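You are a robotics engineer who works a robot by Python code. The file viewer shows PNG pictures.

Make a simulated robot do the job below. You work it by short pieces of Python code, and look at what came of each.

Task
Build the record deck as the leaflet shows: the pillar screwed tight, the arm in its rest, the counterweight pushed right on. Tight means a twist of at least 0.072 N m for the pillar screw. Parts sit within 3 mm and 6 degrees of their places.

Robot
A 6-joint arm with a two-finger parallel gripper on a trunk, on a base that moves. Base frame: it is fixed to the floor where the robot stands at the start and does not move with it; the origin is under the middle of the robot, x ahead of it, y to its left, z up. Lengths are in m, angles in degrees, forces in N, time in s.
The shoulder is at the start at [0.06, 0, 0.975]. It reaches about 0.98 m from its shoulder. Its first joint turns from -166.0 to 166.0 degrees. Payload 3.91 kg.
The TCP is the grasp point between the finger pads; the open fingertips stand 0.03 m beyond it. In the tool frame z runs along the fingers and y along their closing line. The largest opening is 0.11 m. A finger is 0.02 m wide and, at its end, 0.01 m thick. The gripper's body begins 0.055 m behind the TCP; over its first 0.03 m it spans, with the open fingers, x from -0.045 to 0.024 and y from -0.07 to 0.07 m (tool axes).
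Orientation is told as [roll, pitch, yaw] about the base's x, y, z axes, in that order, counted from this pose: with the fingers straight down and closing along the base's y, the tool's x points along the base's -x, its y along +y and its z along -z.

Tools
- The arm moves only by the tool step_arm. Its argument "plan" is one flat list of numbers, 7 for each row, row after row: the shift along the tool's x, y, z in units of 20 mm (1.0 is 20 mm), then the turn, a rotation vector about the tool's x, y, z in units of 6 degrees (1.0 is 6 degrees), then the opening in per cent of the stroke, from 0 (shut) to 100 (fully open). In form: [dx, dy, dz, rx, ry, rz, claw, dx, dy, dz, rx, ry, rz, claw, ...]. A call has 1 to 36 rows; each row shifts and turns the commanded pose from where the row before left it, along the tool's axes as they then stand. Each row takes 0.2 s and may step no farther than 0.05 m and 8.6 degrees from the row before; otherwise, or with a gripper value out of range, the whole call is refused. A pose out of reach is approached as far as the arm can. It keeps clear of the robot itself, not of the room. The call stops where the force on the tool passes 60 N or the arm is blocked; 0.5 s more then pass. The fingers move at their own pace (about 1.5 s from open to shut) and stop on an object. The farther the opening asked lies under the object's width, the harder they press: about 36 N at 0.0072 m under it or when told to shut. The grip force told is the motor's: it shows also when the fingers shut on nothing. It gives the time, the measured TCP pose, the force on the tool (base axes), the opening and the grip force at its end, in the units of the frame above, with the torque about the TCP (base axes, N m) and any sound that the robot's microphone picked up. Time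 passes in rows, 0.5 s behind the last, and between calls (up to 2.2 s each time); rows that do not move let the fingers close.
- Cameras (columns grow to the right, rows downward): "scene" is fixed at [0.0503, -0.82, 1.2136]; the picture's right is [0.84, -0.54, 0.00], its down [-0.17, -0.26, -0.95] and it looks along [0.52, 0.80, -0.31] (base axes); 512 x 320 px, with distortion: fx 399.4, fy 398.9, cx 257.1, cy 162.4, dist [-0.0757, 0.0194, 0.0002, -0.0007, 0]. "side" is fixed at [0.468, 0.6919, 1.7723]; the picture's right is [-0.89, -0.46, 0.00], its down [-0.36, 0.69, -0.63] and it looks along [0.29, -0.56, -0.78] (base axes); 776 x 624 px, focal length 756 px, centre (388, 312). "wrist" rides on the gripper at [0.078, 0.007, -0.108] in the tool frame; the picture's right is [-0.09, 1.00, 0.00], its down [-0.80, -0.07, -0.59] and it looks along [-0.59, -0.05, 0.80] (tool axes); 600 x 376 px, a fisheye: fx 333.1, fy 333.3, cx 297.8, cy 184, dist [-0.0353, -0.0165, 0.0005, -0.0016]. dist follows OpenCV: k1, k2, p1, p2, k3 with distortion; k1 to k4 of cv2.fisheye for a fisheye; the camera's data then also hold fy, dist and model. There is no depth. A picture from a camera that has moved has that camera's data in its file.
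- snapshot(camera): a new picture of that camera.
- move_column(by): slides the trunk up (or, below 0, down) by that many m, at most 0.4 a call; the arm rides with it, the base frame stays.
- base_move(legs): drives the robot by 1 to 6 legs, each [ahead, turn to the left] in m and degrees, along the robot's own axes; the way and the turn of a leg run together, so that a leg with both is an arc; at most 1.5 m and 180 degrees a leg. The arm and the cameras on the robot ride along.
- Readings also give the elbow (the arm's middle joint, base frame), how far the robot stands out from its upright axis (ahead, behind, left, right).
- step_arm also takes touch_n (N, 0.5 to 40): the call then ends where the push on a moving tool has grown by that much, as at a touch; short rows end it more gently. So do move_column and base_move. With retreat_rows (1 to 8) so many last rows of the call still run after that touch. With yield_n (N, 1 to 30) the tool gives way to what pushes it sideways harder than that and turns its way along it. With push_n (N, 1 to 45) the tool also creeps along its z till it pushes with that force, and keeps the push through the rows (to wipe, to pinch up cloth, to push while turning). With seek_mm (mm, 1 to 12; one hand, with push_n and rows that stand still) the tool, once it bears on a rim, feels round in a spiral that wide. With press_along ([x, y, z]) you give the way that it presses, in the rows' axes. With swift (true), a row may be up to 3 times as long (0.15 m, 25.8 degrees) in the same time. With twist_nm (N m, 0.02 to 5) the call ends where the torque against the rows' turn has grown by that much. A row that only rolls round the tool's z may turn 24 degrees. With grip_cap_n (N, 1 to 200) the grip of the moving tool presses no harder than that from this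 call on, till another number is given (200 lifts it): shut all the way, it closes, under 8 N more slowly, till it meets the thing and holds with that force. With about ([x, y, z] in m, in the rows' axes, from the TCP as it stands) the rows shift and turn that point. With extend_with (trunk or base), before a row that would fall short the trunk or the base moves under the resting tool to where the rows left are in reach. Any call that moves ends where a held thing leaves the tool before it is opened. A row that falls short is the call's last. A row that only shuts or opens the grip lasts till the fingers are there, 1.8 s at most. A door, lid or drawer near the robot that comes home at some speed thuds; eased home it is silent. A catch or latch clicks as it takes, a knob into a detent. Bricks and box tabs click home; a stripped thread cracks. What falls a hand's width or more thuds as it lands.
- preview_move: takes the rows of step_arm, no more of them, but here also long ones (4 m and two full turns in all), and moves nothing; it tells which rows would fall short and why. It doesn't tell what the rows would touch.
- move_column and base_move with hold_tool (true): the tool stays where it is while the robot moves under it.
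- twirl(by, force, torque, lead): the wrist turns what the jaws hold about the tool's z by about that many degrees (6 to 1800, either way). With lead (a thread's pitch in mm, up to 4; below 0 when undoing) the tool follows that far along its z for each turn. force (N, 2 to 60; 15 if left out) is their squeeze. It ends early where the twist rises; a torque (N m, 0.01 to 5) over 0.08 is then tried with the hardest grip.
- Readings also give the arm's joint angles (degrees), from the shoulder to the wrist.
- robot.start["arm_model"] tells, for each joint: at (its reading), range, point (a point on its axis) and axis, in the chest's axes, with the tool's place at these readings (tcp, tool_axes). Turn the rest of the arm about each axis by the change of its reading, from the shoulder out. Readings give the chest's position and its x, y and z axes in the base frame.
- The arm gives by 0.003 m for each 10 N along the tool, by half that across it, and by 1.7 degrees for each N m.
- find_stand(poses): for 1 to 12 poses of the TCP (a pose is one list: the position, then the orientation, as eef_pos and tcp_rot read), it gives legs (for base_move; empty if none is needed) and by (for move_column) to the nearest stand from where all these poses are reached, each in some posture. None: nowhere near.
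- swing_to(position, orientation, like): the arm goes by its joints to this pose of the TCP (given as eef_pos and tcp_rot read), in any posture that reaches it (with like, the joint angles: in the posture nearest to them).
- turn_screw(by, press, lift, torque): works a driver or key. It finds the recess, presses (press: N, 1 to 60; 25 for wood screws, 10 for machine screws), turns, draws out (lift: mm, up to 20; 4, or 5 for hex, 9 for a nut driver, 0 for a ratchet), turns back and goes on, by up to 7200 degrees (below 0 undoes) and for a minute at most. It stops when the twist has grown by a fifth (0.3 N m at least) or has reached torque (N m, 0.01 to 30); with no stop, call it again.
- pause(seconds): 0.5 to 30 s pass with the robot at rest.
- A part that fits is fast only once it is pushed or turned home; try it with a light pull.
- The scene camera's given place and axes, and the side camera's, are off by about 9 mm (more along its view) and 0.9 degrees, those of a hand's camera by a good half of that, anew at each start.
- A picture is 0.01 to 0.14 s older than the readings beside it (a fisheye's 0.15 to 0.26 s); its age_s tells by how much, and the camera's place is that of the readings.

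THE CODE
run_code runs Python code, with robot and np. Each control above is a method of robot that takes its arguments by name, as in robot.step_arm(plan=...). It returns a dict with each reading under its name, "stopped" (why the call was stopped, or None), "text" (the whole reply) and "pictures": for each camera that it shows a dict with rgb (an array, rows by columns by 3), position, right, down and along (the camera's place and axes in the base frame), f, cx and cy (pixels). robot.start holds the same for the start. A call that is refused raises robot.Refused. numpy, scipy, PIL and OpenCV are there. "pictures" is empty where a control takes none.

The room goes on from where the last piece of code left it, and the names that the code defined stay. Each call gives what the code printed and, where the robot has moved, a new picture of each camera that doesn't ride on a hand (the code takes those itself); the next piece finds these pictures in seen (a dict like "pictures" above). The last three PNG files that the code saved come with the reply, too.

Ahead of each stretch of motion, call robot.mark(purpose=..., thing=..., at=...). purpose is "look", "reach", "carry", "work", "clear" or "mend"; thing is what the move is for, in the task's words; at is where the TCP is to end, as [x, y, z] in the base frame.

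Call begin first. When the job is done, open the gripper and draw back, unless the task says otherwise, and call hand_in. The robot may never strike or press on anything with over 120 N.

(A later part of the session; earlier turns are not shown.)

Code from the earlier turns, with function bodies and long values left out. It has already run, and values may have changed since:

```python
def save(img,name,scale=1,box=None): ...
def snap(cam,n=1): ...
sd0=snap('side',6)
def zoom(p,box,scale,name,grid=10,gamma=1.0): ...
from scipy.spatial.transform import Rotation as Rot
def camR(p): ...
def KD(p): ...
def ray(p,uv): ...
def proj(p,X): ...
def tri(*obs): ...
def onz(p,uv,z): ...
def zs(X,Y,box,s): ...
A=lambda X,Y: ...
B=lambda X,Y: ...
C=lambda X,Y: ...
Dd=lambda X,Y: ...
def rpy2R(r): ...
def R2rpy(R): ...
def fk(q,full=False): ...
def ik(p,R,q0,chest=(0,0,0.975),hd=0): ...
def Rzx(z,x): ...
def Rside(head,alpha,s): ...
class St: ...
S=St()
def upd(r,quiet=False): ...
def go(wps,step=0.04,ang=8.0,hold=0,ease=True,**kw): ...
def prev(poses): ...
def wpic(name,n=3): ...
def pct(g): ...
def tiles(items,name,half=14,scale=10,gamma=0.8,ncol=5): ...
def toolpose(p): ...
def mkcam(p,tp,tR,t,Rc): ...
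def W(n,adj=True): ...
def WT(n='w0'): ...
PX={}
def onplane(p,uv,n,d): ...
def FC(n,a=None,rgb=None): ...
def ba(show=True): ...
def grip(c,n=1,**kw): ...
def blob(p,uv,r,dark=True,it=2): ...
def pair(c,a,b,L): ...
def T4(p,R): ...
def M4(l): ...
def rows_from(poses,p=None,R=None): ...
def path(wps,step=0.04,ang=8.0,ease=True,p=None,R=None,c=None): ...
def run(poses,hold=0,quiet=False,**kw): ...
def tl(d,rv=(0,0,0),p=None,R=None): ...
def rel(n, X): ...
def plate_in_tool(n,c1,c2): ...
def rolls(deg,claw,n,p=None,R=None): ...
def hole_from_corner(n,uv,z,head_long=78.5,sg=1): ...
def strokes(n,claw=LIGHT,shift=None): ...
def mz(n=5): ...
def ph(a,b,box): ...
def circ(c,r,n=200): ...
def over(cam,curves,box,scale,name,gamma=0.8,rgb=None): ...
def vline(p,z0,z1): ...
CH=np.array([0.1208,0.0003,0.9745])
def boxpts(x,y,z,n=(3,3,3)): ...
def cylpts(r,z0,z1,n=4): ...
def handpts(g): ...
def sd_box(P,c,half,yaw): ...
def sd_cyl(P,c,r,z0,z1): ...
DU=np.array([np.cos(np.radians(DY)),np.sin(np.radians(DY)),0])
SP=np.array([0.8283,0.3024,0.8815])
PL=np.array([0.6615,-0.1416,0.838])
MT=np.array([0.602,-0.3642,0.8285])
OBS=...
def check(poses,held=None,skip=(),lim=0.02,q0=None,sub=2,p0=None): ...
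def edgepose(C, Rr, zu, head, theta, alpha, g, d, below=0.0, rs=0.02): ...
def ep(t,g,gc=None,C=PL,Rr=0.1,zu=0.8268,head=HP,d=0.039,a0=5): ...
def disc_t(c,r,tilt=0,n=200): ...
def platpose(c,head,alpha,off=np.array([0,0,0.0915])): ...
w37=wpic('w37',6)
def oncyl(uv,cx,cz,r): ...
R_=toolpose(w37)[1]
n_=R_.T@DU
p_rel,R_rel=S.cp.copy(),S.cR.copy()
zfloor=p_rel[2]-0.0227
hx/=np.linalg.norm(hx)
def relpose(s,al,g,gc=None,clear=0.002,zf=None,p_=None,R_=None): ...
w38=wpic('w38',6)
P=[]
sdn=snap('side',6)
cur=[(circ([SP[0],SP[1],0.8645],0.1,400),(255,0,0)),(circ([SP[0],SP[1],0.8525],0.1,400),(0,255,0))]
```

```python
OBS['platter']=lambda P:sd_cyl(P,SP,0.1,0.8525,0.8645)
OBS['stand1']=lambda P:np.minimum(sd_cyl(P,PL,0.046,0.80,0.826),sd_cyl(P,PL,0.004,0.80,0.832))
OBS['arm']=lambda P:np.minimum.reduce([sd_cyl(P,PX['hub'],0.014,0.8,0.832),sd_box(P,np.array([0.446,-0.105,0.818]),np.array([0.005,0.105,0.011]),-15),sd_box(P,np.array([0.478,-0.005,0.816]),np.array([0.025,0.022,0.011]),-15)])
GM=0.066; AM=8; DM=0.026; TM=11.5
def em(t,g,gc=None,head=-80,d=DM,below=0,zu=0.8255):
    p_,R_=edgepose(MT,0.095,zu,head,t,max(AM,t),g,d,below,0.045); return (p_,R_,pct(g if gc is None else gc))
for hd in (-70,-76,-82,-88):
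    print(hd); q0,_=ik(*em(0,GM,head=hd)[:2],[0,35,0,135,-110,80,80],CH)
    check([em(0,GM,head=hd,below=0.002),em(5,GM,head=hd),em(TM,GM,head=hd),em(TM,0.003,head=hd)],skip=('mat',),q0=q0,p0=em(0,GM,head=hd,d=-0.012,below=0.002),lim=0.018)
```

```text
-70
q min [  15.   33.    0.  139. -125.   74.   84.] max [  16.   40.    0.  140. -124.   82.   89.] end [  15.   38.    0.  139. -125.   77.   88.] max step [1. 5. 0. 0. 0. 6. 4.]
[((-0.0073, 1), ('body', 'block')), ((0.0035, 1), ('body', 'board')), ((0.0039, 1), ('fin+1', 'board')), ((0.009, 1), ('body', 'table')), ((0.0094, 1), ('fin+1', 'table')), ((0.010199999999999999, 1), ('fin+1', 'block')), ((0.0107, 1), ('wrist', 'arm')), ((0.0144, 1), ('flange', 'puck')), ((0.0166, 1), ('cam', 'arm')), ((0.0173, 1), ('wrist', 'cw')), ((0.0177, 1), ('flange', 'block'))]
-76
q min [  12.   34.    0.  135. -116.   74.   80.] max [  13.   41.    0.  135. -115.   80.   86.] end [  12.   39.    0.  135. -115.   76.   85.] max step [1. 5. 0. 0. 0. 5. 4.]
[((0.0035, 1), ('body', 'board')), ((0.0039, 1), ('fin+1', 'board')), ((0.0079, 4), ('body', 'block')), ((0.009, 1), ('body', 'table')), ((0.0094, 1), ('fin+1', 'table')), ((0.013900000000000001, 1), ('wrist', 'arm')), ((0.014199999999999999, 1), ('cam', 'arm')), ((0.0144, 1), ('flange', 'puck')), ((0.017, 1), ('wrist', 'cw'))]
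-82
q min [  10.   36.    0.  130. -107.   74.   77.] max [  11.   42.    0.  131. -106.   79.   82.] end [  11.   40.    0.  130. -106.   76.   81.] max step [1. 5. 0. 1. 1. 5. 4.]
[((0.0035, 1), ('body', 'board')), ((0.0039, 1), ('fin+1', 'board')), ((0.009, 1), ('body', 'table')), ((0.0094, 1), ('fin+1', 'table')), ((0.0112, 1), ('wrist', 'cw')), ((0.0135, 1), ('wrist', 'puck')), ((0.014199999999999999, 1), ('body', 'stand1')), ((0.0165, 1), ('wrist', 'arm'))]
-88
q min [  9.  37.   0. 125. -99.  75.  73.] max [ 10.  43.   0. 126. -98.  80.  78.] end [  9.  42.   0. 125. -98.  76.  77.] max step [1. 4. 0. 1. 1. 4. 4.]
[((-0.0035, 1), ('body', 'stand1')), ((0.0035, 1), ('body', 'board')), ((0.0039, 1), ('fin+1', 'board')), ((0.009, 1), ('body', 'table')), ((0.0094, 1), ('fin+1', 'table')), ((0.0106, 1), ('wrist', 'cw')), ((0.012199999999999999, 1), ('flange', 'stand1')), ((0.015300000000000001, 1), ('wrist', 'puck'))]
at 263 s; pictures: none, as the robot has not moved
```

```python
GM=0.070; AM=9; TM=12
preM=em(0,GM,d=-0.012,below=0.002); insM=em(0,GM,below=0.002)
S.cp=S.cp+[-0.001,0.0003,0]
robot.mark(purpose='reach',thing='mat',at=insM[0].tolist())
Pgo=path([(S.cp+[-0.015,-0.002,0.04],Rside(-3,10,-1),25),((0.63,0.10,0.945),Rside(-38,12,-1),45),((0.585,-0.18,0.93),Rside(-78,10,-1),pct(GM)),(preM[0]+[0,0,0.025],preM[1],pct(GM)),(preM[0]+[0,0,0.004],preM[1],pct(GM))],step=0.045)
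check(Pgo,lim=0.025); prev(Pgo)
```

```text
q min [ -49.   24.    0.  124. -129.   68.   69.] max [  6.  39.   0. 139. -97.  79.  83.] end [   6.   39.    0.  134. -104.   79.   83.] max step [6. 5. 0. 3. 9. 2. 5.]
[((0.0063, 17), ('body', 'puck')), ((0.0107, 17), ('fin+1', 'mat')), ((0.0116, 1), ('fin+1', 'deck')), ((0.013800000000000002, 17), ('fin+1', 'board')), ((0.0165, 17), ('body', 'board')), ((0.0189, 1), ('fin+1', 'platter')), ((0.0193, 17), ('fin+1', 'table')), ((0.022, 17), ('body', 'table')), ((0.0233, 17), ('body', 'block')), ((0.024, 17), ('body', 'stand1')), ((0.0247, 17), ('wrist', 'arm'))]
17 rows: every row is in reach
at 263 s; pictures: scene, side
```

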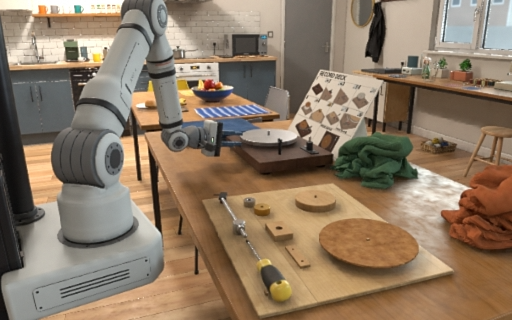

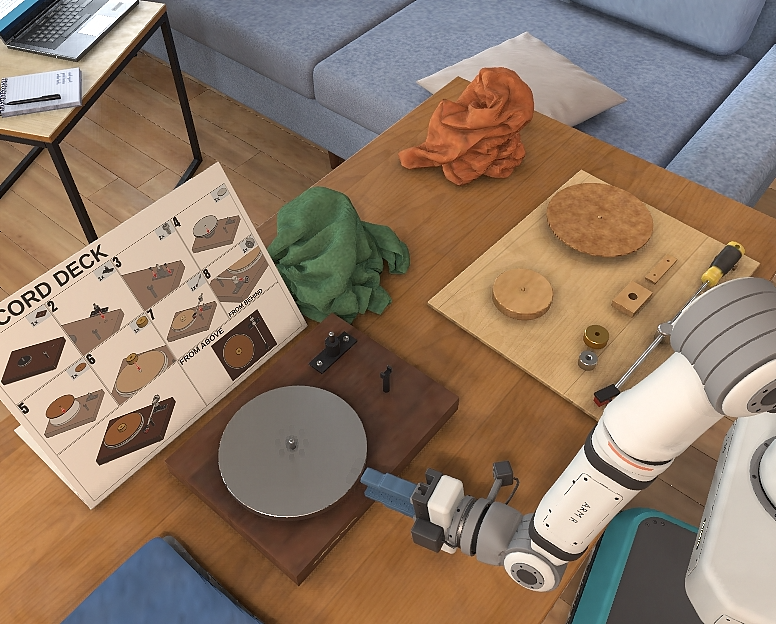

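```python
HM=-82
preM=em(0,GM,head=HM,d=-0.009,below=0.002); insM=em(0,GM,head=HM,below=0.002)
robot.mark(purpose='reach',thing='mat',at=insM[0].tolist())
Pgo=path([(S.cp+[-0.015,-0.002,0.04],Rside(-3,10,-1),25),((0.63,0.10,0.945),Rside(-38,12,-1),45),((0.588,-0.185,0.93),Rside(-80,10,-1),pct(GM)),(preM[0]+[0,0,0.025],preM[1],pct(GM)),(preM[0]+[0,0,0.005],preM[1],pct(GM))],step=0.045)
check(Pgo,lim=0.018); run(Pgo,hold=2)
w40=wpic('w40',6)
cur=[(circ(MT,0.095,400),(255,0,0)),(circ(MT-[0,0,0.003],0.095,400),(0,255,0)),(circ([MT[0],MT[1],0.8055],0.045),(0,255,255))]
over(W('w40'),cur,(270,0,430,230),5,'a.png',0.7)
tp,tR=toolpose(w40); print(tp-S.cp)
```

```text
q min [ -49.   24.    0.  124. -129.   68.   69.] max [  6.  39.   0. 138. -95.  79.  81.] end [   6.   39.    0.  132. -102.   79.   81.] max step [6. 5. 0. 3. 9. 2. 5.]
[((0.0078, 17), ('fin+1', 'mat')), ((0.009300000000000001, 17), ('body', 'puck')), ((0.0116, 1), ('fin+1', 'deck')), ((0.0143, 17), ('fin+1', 'board')), ((0.017, 17), ('body', 'board'))]
t 267.2 p [0.5846, -0.2353, 0.8708] r [-81.1, 0.1, 7.9] F [0.0, -0.3, 0.3] M [-0.01, 0.01, 0.04] gap 0.0697 grip 0.0 q [5.6, 39.1, 0.0, 131.9, -102.0, 79.1, 81.1] stop None ['mean force: [0.02, -0.14, -0.44]', "joints allow a turn about the tool's z of: [90.0, -250.0]"]
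   meas-cmd [0.5 1.8 1.6] [-0.11  0.09 -0.1 ]
w40 cam in tool [ 0.0799  0.0074 -0.1061] [ 0.0658 -0.2303  0.0252]
[0.0006 0.0013 0.001 ]
at 267 s; pictures: scene, side, a.png
```

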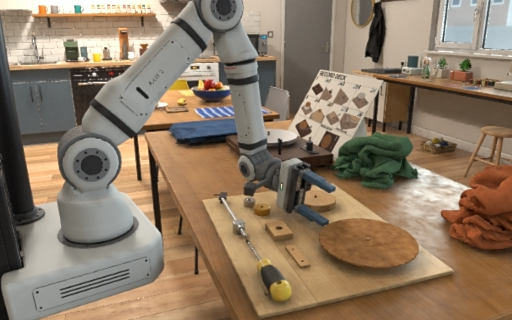

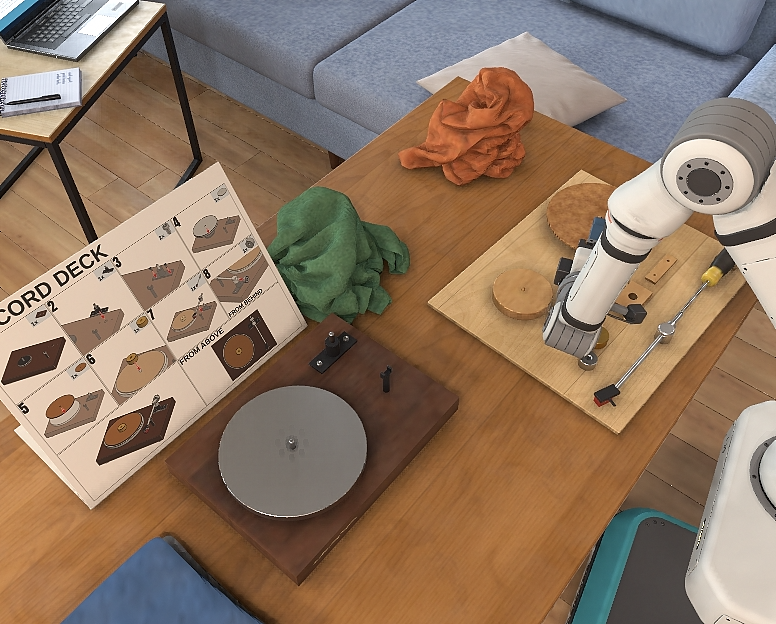

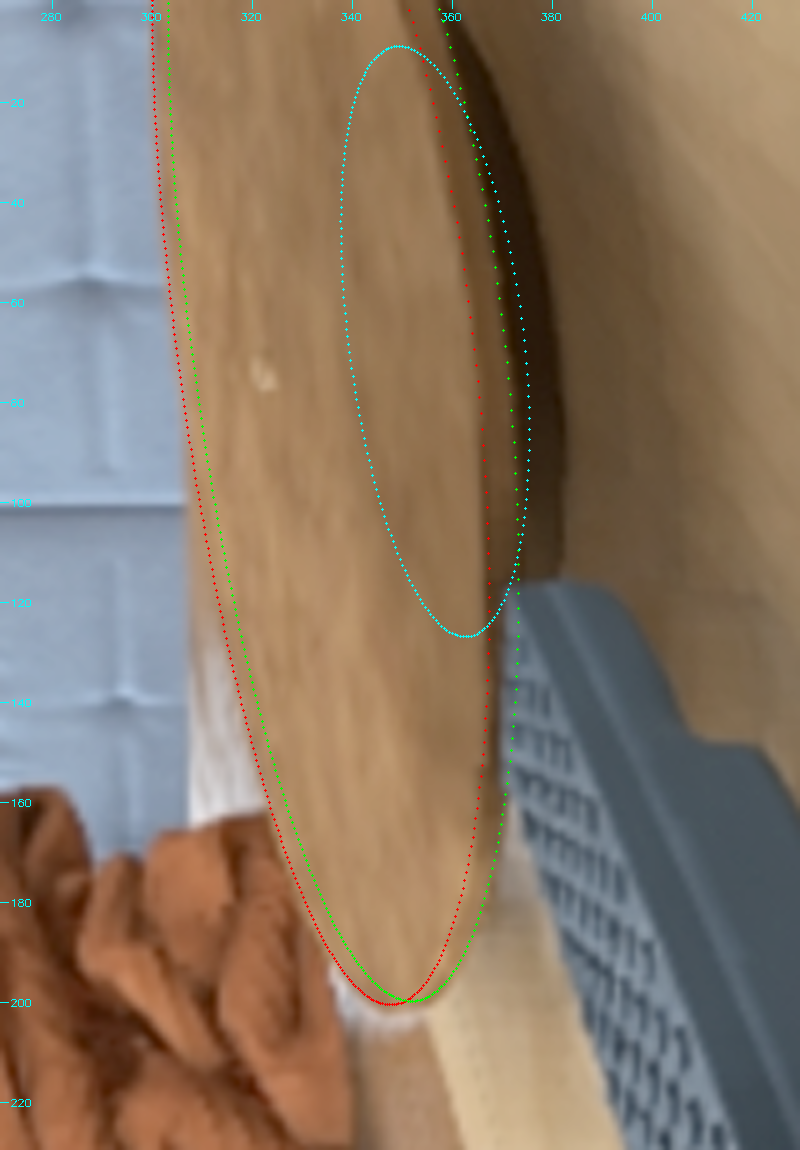

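```python
S.cp=S.cp+[0.0005,0.0012,0.0006]
def em(t,g,gc=None,head=HM,d=0.025,below=0,zu=0.8258):
    p_,R_=edgepose(MT,0.095,zu,head,t,max(AM,t),g,d,below,0.059); return (p_,R_,pct(g if gc is None else gc))
r=run(path([em(0,GM,d=-0.005,below=0.0022),em(0,GM,below=0.0018)],step=0.005,ease=False),touch_n=3)
assert not r['stopped']
TM=11
P=[em(t,GM) for t in (0.3,1.6,3.6,5.8,8,10,TM)]
gs=np.r_[np.linspace(GM,0.012,8)[1:],0.006]
for i,g in enumerate(gs): P.append(em(TM,g,gs[i+1] if i+2<len(gs) else 0.0))
P+=[em(TM,0.002,0.0)]*3
check(P,skip=('mat',),lim=0.012)
run(P)
w41=wpic('w41',6); save(w41['rgb'],'a.png',2); print('peg in tool',rel('w41',MT-[0,0,0.003]))
```

```text
t 269.2 p [0.5891, -0.2737, 0.8585] r [-81.1, 0.1, 7.9] F [-0.2, 0.7, 0.7] M [0.01, 0.0, -0.02] gap 0.0697 grip 0.1 q [10.8, 41.3, 0.0, 129.8, -107.2, 78.3, 81.3] stop None ["joints allow a turn about the tool's z of: [90.0, -250.0]"]
   meas-cmd [ 0.3 -3.3 -0.9] [-0.11  0.09 -0.1 ]
q min [  10.   35.    0.  130. -107.   75.   76.] max [  11.   41.    0.  131. -106.   78.   81.] end [  10.   40.    0.  130. -106.   76.   81.] max step [0. 1. 0. 0. 0. 1. 1.]
[((0.0058, 1), ('fin+1', 'board')), ((0.0070999999999999995, 16), ('body', 'board')), ((0.011300000000000001, 1), ('fin+1', 'table'))]
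t 273.1 p [0.5885, -0.2702, 0.8579] r [-79.1, -0.2, 8.0] F [-0.4, 1.0, 0.8] M [0.02, 0.01, 0.01] gap 0.0032 grip 36.3 q [10.6, 40.4, 0.0, 130.1, -106.8, 76.3, 81.0] stop None ['mean force: [0.06, -0.5, -0.06]', "joints allow a turn about the tool's z of: [90.0, -250.0]"]
   meas-cmd [-0.  -1.9  0.8] [-0.07 -0.21 -0.  ]
w41 cam in tool [ 0.0794  0.0071 -0.1081] [ 0.0051 -0.1079 -0.0558]
peg in tool [0.0002 0.0134 0.0998]
at 273 s; pictures: scene, side, a.png
```

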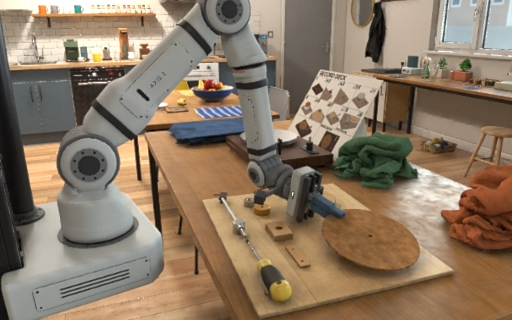

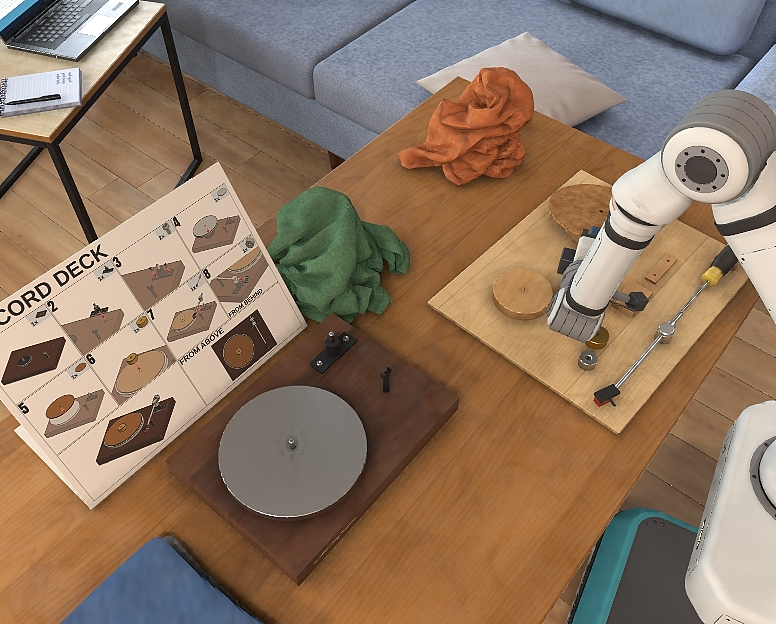

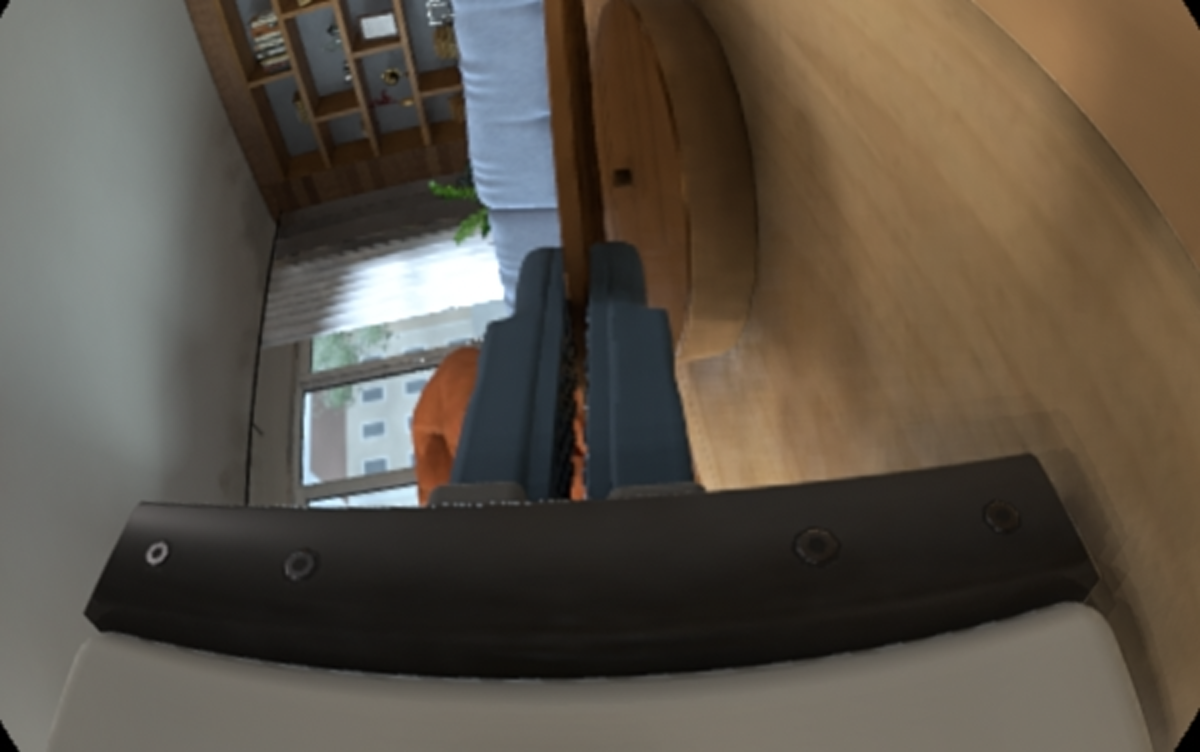

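```python
OFM=np.array([0.0002,0,0.099]); HELDM=(0.0032,np.vstack([disc_t([0,y,0.099],r_,0,24) for y in (-.0016,.0016) for r_ in (0.095,0.07,0.04)]))
robot.mark(purpose='carry',thing='mat',at=[0.729,0.302,0.881])
Pc=path([(S.cp+[0,0,0.03],Rside(HM,9,-1),0),platpose((0.64,-0.29,0.925),-72,5,OFM),platpose((0.75,0.06,0.945),-32,3,OFM),platpose((SP[0]-0.004,SP[1]-0.02,0.925),-3,3,OFM),platpose((SP[0],SP[1],0.8905),0,3,OFM)],step=0.038,ang=7)
check(Pc,held=HELDM,skip=('mat',),lim=0.02); prev(Pc)
run(Pc,hold=2)
w42=wpic('w42',6); sdn=snap('side',6); scn=snap('scene',6)
zoom(w42,(240,10,420,200),6,'a.png',20,0.6)
zoom(sdn,(270,418,310,458),16,'b.png',5,0.9); zoom(scn,(225,105,315,165),12,'c.png',10,0.8)
tp,tR=toolpose(w42); Xc=tp+tR@(OFM+[0,-0.0016,0]); print(Xc,proj(FC('sd'),Xc),proj(FC('sd'),np.array([SP[0],SP[1],Xc[2]])))
```

```text
q min [ -41.   28.    0.  118. -136.   71.   71.] max [  10.   43.    0.  138. -106.   82.   79.] end [ -41.   43.    0.  118. -136.   73.   77.] max step [5. 4. 0. 3. 7. 2. 2.]
[((0.0129, 1), ('held', 'stand2')), ((0.0147, 1), ('body', 'board')), ((0.015, 20), ('fin+1', 'platter')), ((0.0192, 1), ('body', 'stand1')), ((0.019399999999999997, 20), ('held', 'platter'))]
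20 rows: every row is in reach
t 277.7 p [0.73, 0.2996, 0.8957] r [-87.2, 0.2, 90.1] F [0.2, 0.4, -0.1] M [-0.01, 0.02, -0.04] gap 0.0032 grip 35.9 q [-41.1, 42.7, 0.0, 118.0, -136.6, 72.8, 76.6] stop None ['mean force: [-0.12, -0.21, -0.75]', "joints allow a turn about the tool's z of: [90.0, -250.0]"]
   meas-cmd [ 0.6 -3.   0. ] [-0.2 -0.2  0.1]
w42 cam in tool [ 0.0776  0.0074 -0.1092] [-0.0212  0.0636 -0.0995]
[0.8281 0.3006 0.8919] [290.8987 436.0935] [290.0044 437.0872]
at 278 s; pictures: scene, side, a.png, b.png, c.png
```

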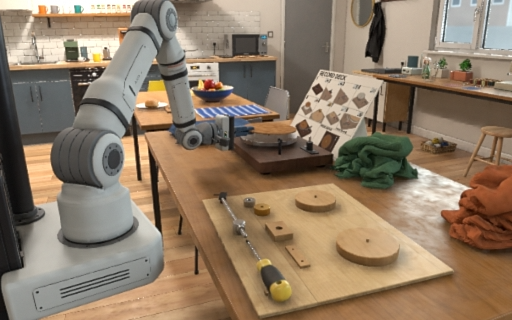

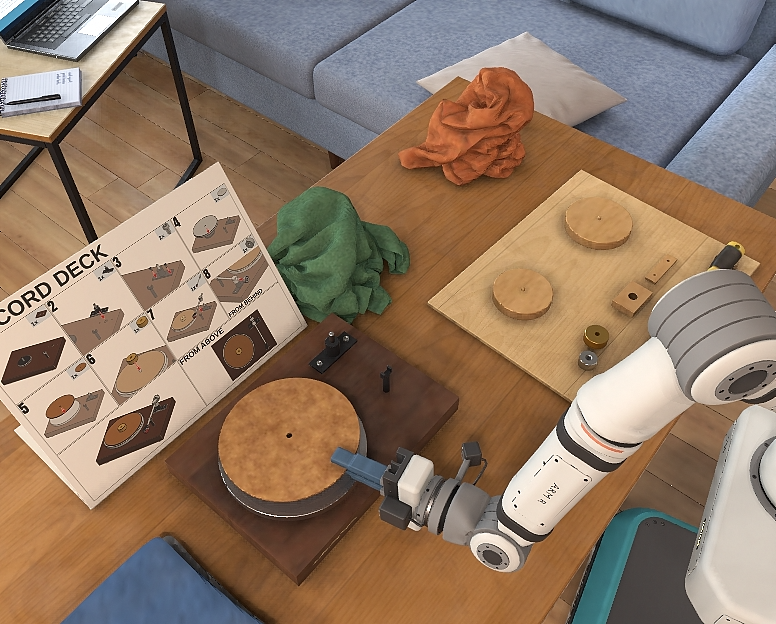

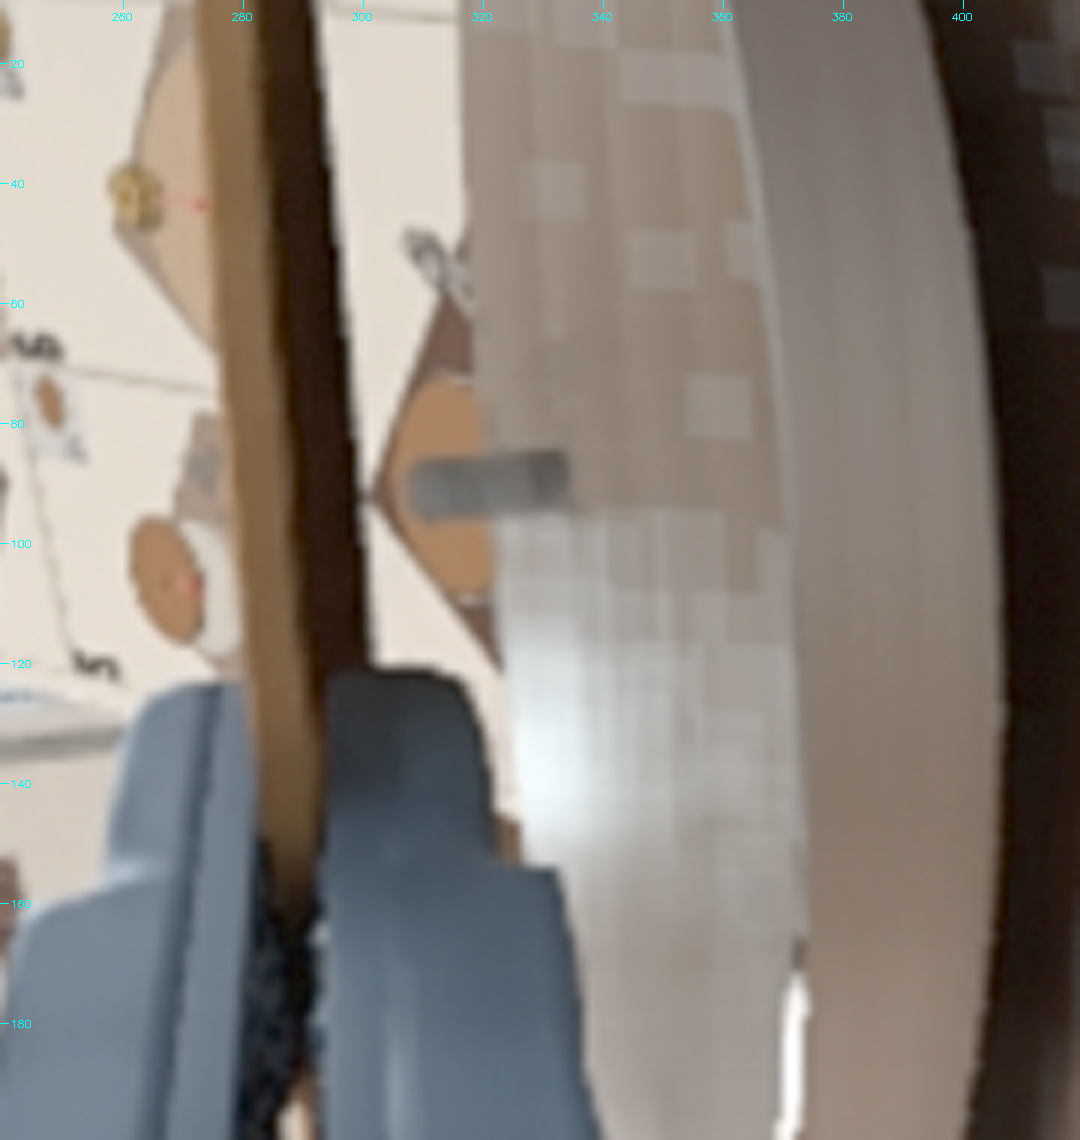

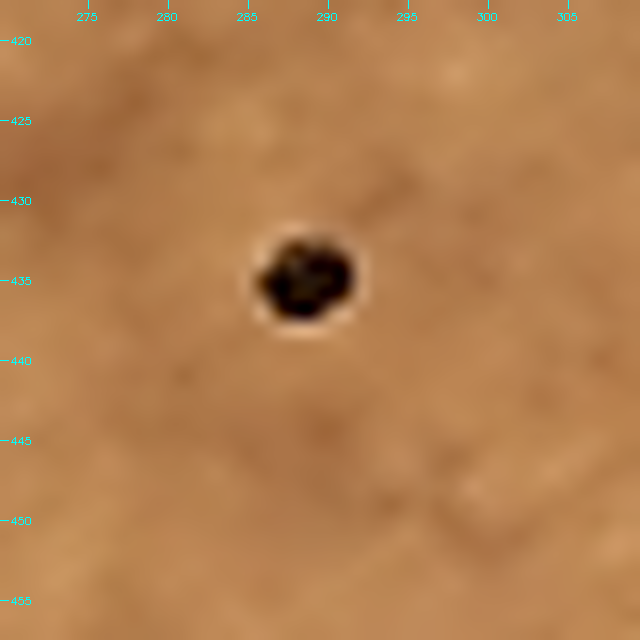

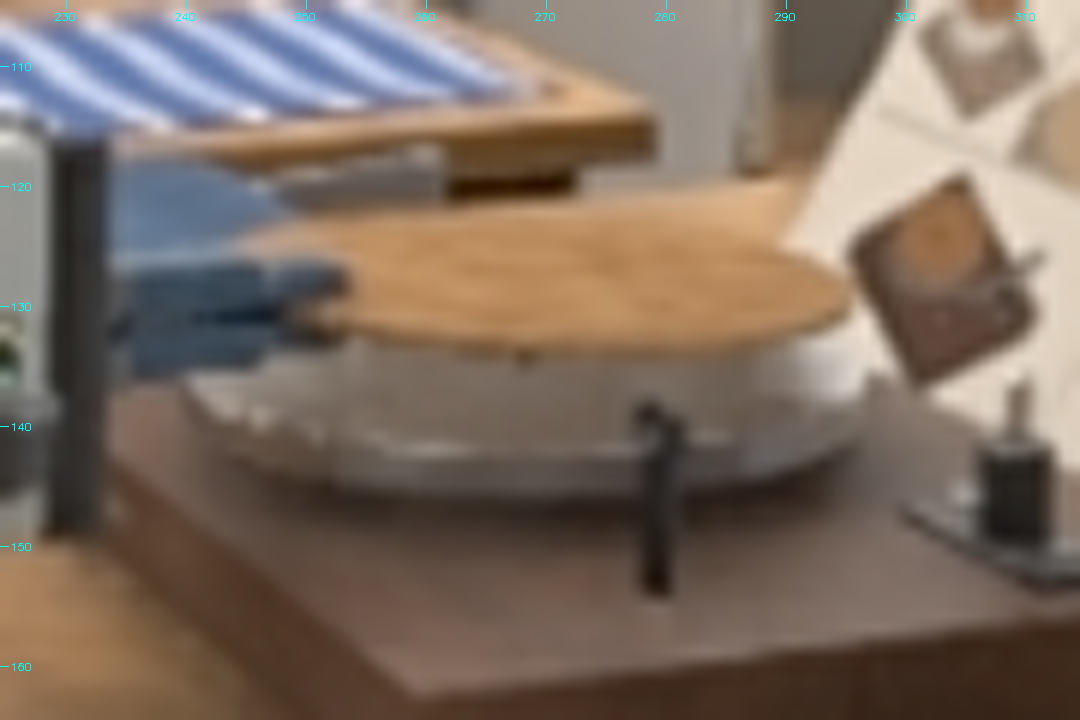

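```python
b=blob(sdn,(288.7,435),4.5)[0]; Xm=onz(FC('sd'),b,0.8914); Xs=onz(FC('sd'),(290.3,437.15),0.8914); print(b,Xm,Xs,Xs-Xm, 'mat hole in tool',rel('w42',Xm))
c=WT(); 
def bearing(uv):
    d=ray(c,uv); return d[0]/d[2]
for uv in ((296.5,91.7),(296.5,89)): print('x at z=0.1',c['position'][0]+bearing(uv)*(0.1-c['position'][2]))
for X in (Xm,Xs): print(proj(W('w42'),X-[0,0,0.003]))
```

```text
[288.6665 435.0857] [0.8316 0.3005 0.8914] [0.828  0.3021 0.8914] [-0.0036  0.0016  0.    ] mat hole in tool [ 0.0003 -0.0013  0.1026]
x at z=0.1 -0.0016643484172662731
x at z=0.1 0.00018456078147273403
[296.6516  87.4507]
[297.1298  91.7211]
at 278 s; pictures: none, as the robot has not moved
```

```python
go([(S.cp+[-0.0034,0.0016,-0.004],None,0)],step=0.004,hold=2)
w43=wpic('w43',6); sdn=snap('side',6)
zoom(w43,(270,60,350,125),10,'a.png',10,0.6); zoom(sdn,(275,423,305,453),20,'b.png',5,0.6)
b=blob(sdn,(290,438),4.5)[0]; print(b,proj(FC('sd'),np.array([Xs[0],Xs[1],0.8874])))
```

```text
t 278.5 p [0.7258, 0.3024, 0.8917] r [-87.2, 0.1, 90.0] F [0.9, -0.6, 0.4] M [-0.02, 0.03, 0.0] gap 0.0032 grip 36.0 q [-41.5, 43.2, 0.0, 118.2, -136.3, 73.3, 77.0] stop None ['mean force: [-0.03, 0.0, -0.23]', "joints allow a turn about the tool's z of: [90.0, -250.0]"]
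   meas-cmd [-0.2 -1.8  0. ] [-0.1 -0.2  0. ]
w43 cam in tool [ 0.0789  0.0078 -0.1096] [-0.1057  0.0186 -0.0751]
[290.9393 438.2316] [290.6347 438.7252]
at 279 s; pictures: scene, side, a.png, b.png
```

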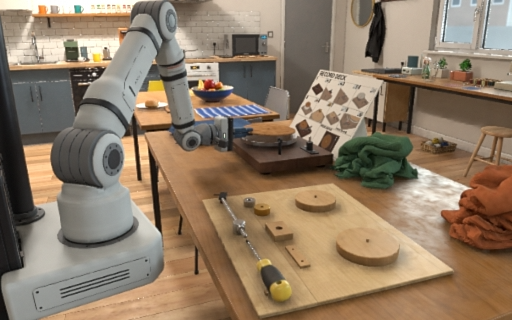

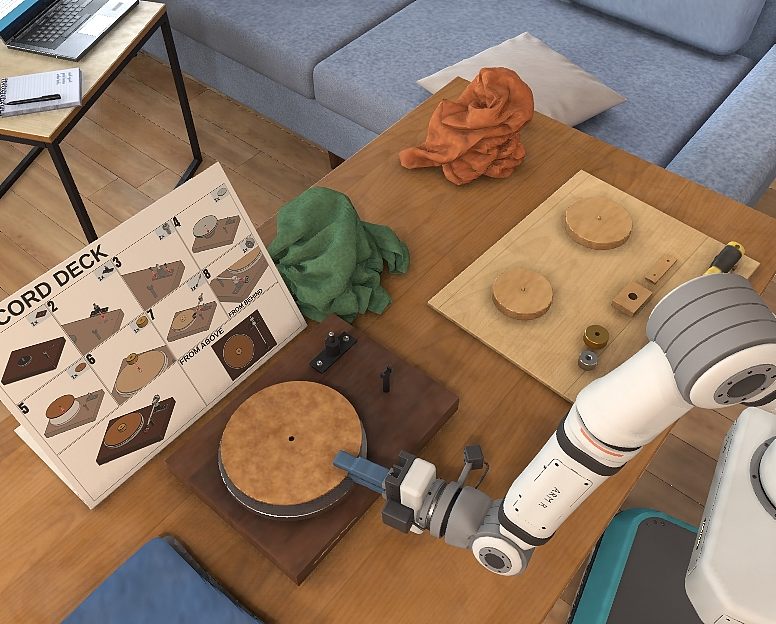

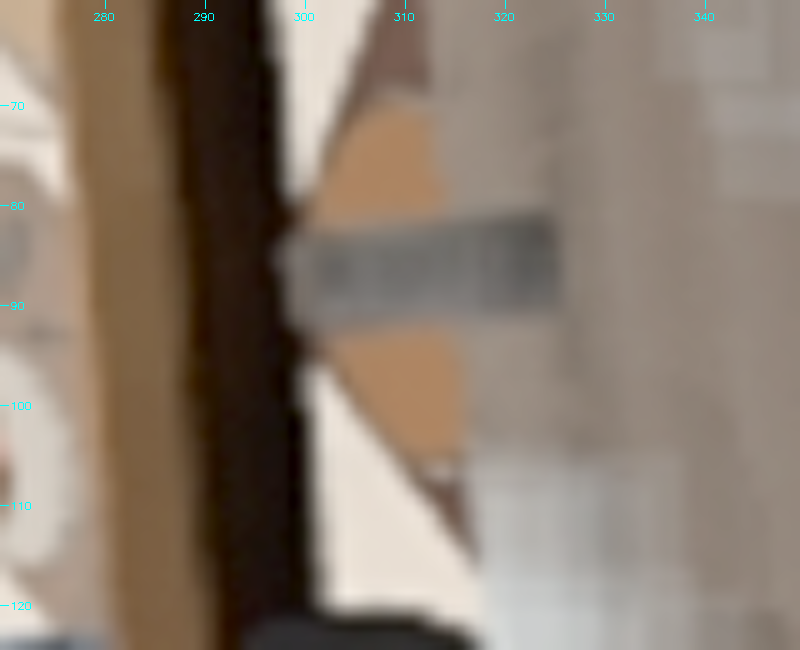

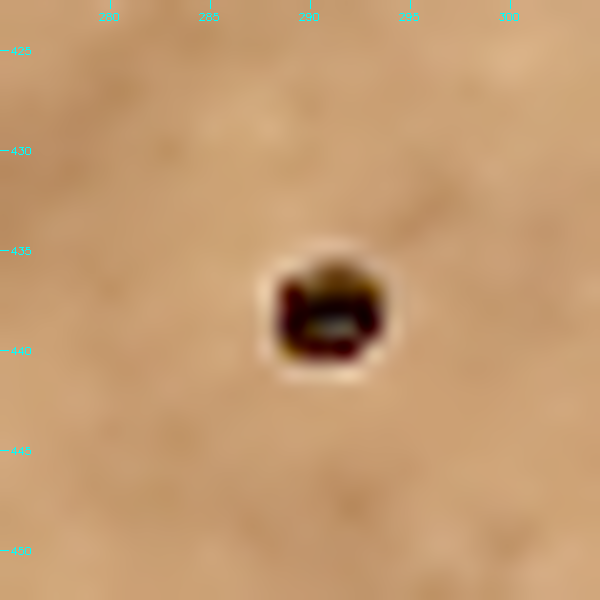

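```python
z0=S.cp[2]
r=run(path([(S.cp+[0.0002,0.0002,-0.0085],None,0)],step=0.0012,ease=False),touch_n=3,hold=2)
print('down',z0-S.cp[2])
w44=wpic('w44',6); sdn=snap('side',6)
zoom(w44,(250,40,400,220),6,'a.png',10,0.6); zoom(sdn,(275,423,305,453),20,'b.png',5,0.6);
```

```text
t 280.7 p [0.7275, 0.3027, 0.8834] r [-87.2, 0.1, 90.0] F [-0.2, 0.2, -0.6] M [-0.01, 0.04, 0.01] gap 0.0032 grip 35.8 q [-41.6, 44.4, 0.0, 117.8, -136.4, 73.9, 77.6] stop None ['mean force: [0.02, 0.0, -0.63]', "joints allow a turn about the tool's z of: [90.0, -250.0]"]
   meas-cmd [ 1.3 -1.7  0.2] [-0.1 -0.2  0. ]
down 0.008499999999999952
w44 cam in tool [ 0.0788  0.0069 -0.1106] [-0.0617 -0.0175 -0.1349]
at 281 s; pictures: scene, side, a.png, b.png
```

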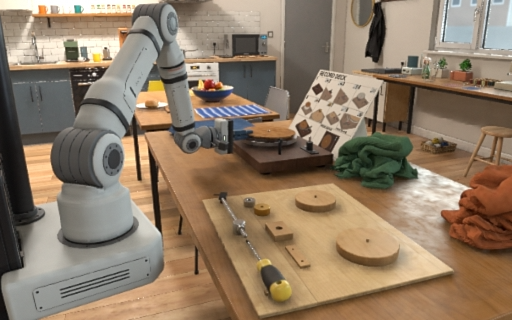

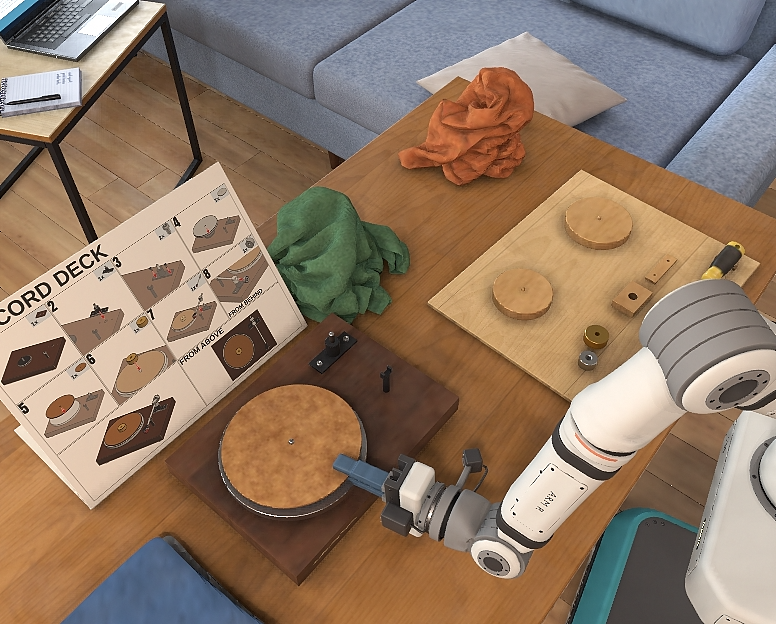

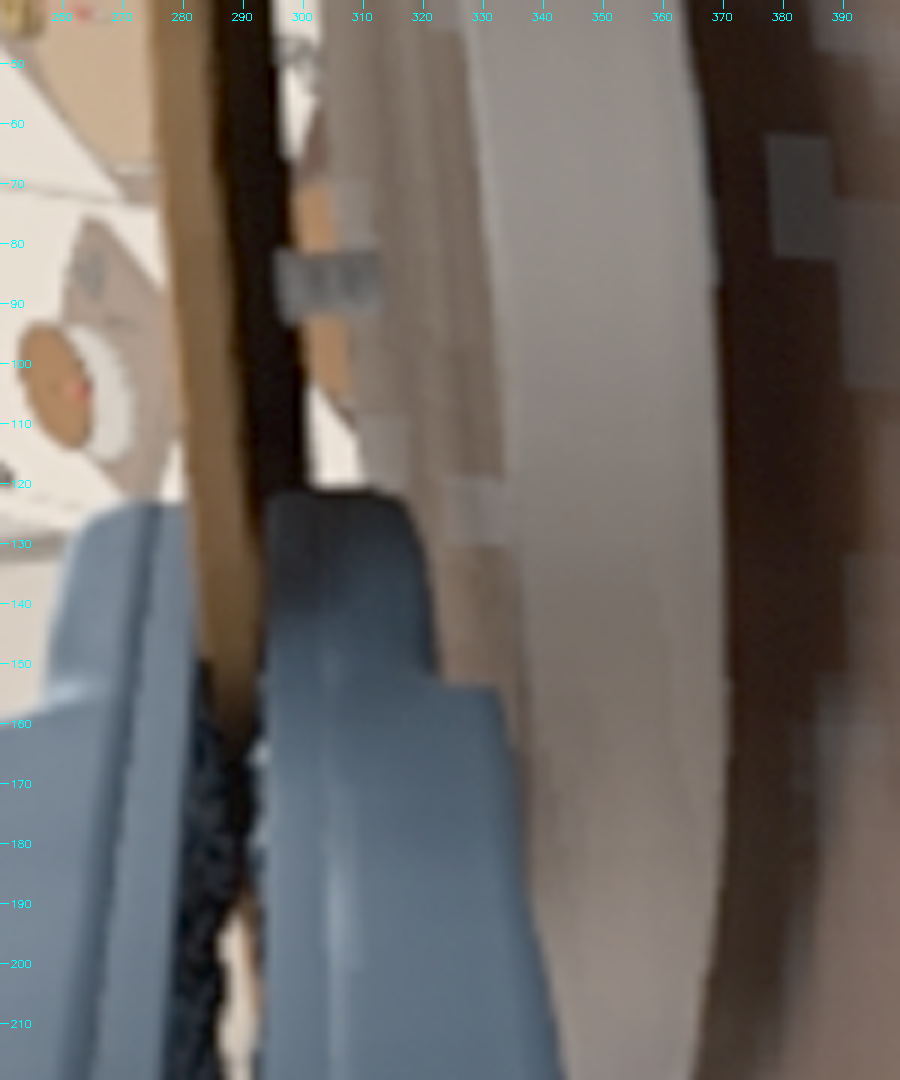

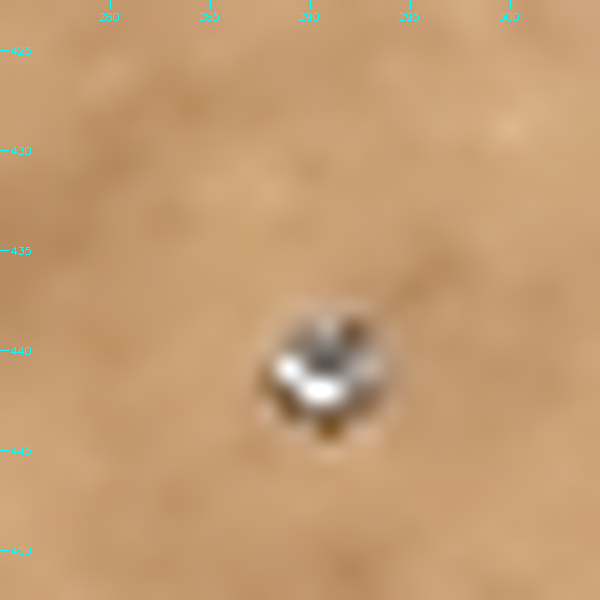

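```python
robot.mark(purpose='clear',thing='mat',at=(S.cp+[-0.04,0,0.003]).tolist())
tip=S.cp+S.cR@np.array([0,0,0.03]); R2=S.cR@Rot.from_euler('x',-2,degrees=True).as_matrix(); p2=tip-R2@np.array([0,0,0.03])+[0,0,0.0013]
O=pct(0.008)
P=[(p2,R2,O),(p2,R2,O),(p2,R2,O)]+[(p2+[-s_,0,-min(s_,0.01)*0.08],R2,O) for s_ in (0.003,0.008,0.014,0.020,0.026,0.033,0.042)]
run(P,hold=1)
w45=wpic('w45',6); zoom(w45,(240,20,400,220),5,'a.png',10,0.6);
```

```text
t 283.1 p [0.6851, 0.3021, 0.8832] r [-85.3, 0.3, 90.0] F [0.1, -0.4, -0.1] M [-0.03, 0.01, -0.02] gap 0.0082 grip 0.0 q [-45.2, 41.7, 0.0, 123.4, -132.9, 74.9, 78.8] stop None ["joints allow a turn about the tool's z of: [90.0, -250.0]"]
   meas-cmd [ 0.8 -2.3 -1.5] [-0.3 -0.3  0. ]
w45 cam in tool [ 0.0778  0.007  -0.1102] [ 0.0036 -0.119  -0.0924]
at 283 s; pictures: scene, side, a.png
```

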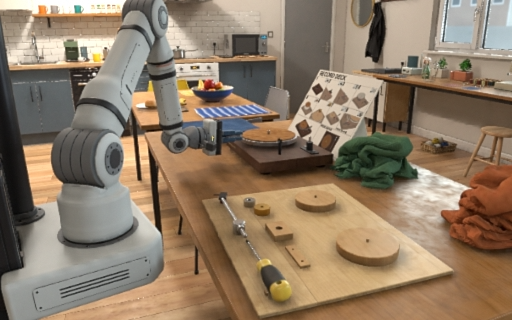

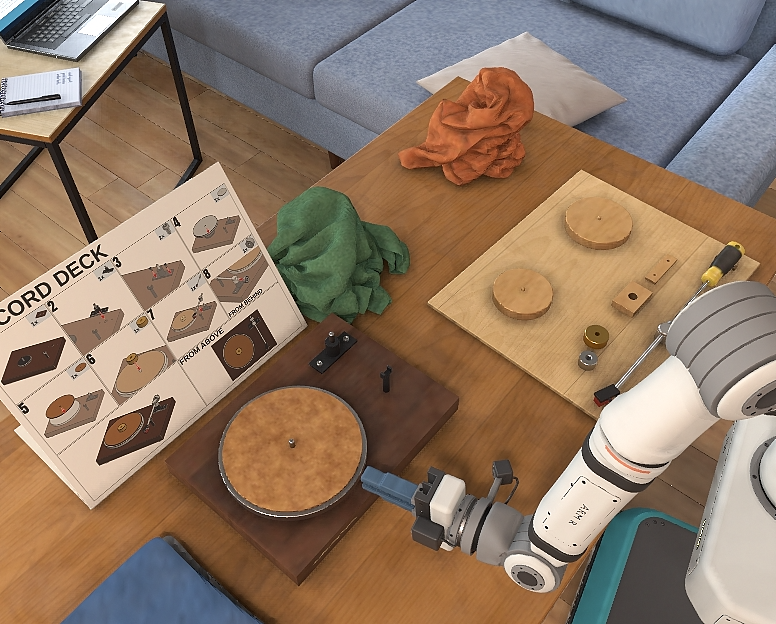

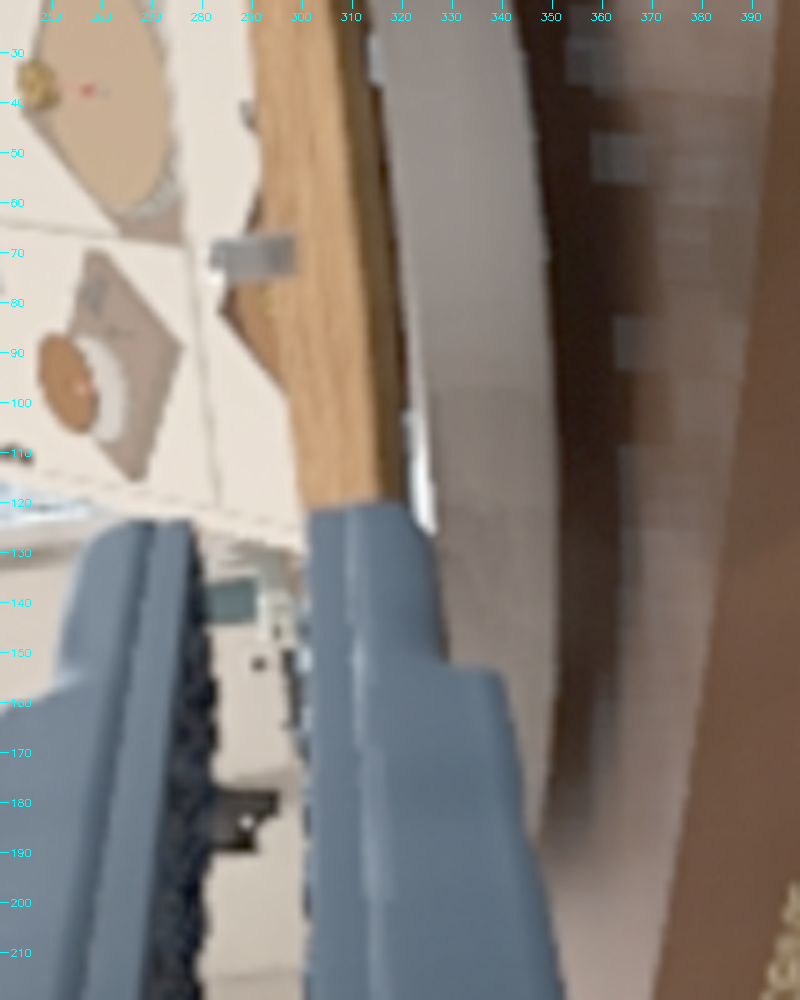

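```python
OBS['platter']=lambda P:sd_cyl(P,SP,0.1,0.8525,0.8675); OBS.pop('mat'); OBS['stand2']=lambda P:sd_cyl(P,MT,0.061,0.80,0.8255)
S.cp=S.cp+[0.0004,-0.0015,-0.0005]
PK=PX['puck'].copy(); Rk=rpy2R([0,0,80])
robot.mark(purpose='reach',thing='brass puck',at=[PK[0],PK[1],0.841])
Pgo=path([(S.cp+[-0.012,-0.005,0.035],Rside(-1,14,-1),15),((0.60,0.10,0.955),Rside(-6,55,-1),35),((PK[0]+0.005,PK[1]+0.02,0.92),Rk,54),((PK[0],PK[1],0.878),Rk,54)],step=0.045,ang=8.4)
check(Pgo,lim=0.025); prev(Pgo); run(Pgo,hold=2)
w46=wpic('w46',6); 
cur=[(circ(PK,0.02),(255,0,0)),(circ(PX['cw'],0.014),(255,0,0))]
over(W('w46'),cur,(0,0,600,376),2,'a.png',1); print(proj(W('w46'),PK))
```

```text
q min [ -46.   -2.    0.  125. -130.   18.  -98.] max [ 18.  37.   0. 137.   0.  69.  76.] end [ 18.  11.   0. 133.   0.  36. -98.] max step [ 8.  7.  0.  3. 31. 11. 36.]
[((0.0178, 1), ('fin+1', 'platter')), ((0.025, 14), ('fin+1', 'puck')), ((0.025, 14), ('fin-1', 'puck'))]
14 rows: every row is in reach
t 286.6 p [0.5252, -0.1111, 0.8786] r [0.0, 0.0, 79.9] F [-1.3, -0.2, -0.5] M [0.04, 0.01, 0.02] gap 0.0596 grip 0.1 q [18.0, 11.0, 0.0, 133.0, 0.0, 36.0, -97.9] stop None ['mean force: [-0.07, -0.17, -0.33]', "joints allow a turn about the tool's z of: [270.0, -70.0]"]
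   meas-cmd [0.7 0.1 0.6] [ 0.   0.  -0.1]
w46 cam in tool [ 0.0782  0.0089 -0.1079] [ 0.1122 -0.0346 -0.013 ]
[291.6696 117.1279]
at 287 s; pictures: scene, side, a.png
```

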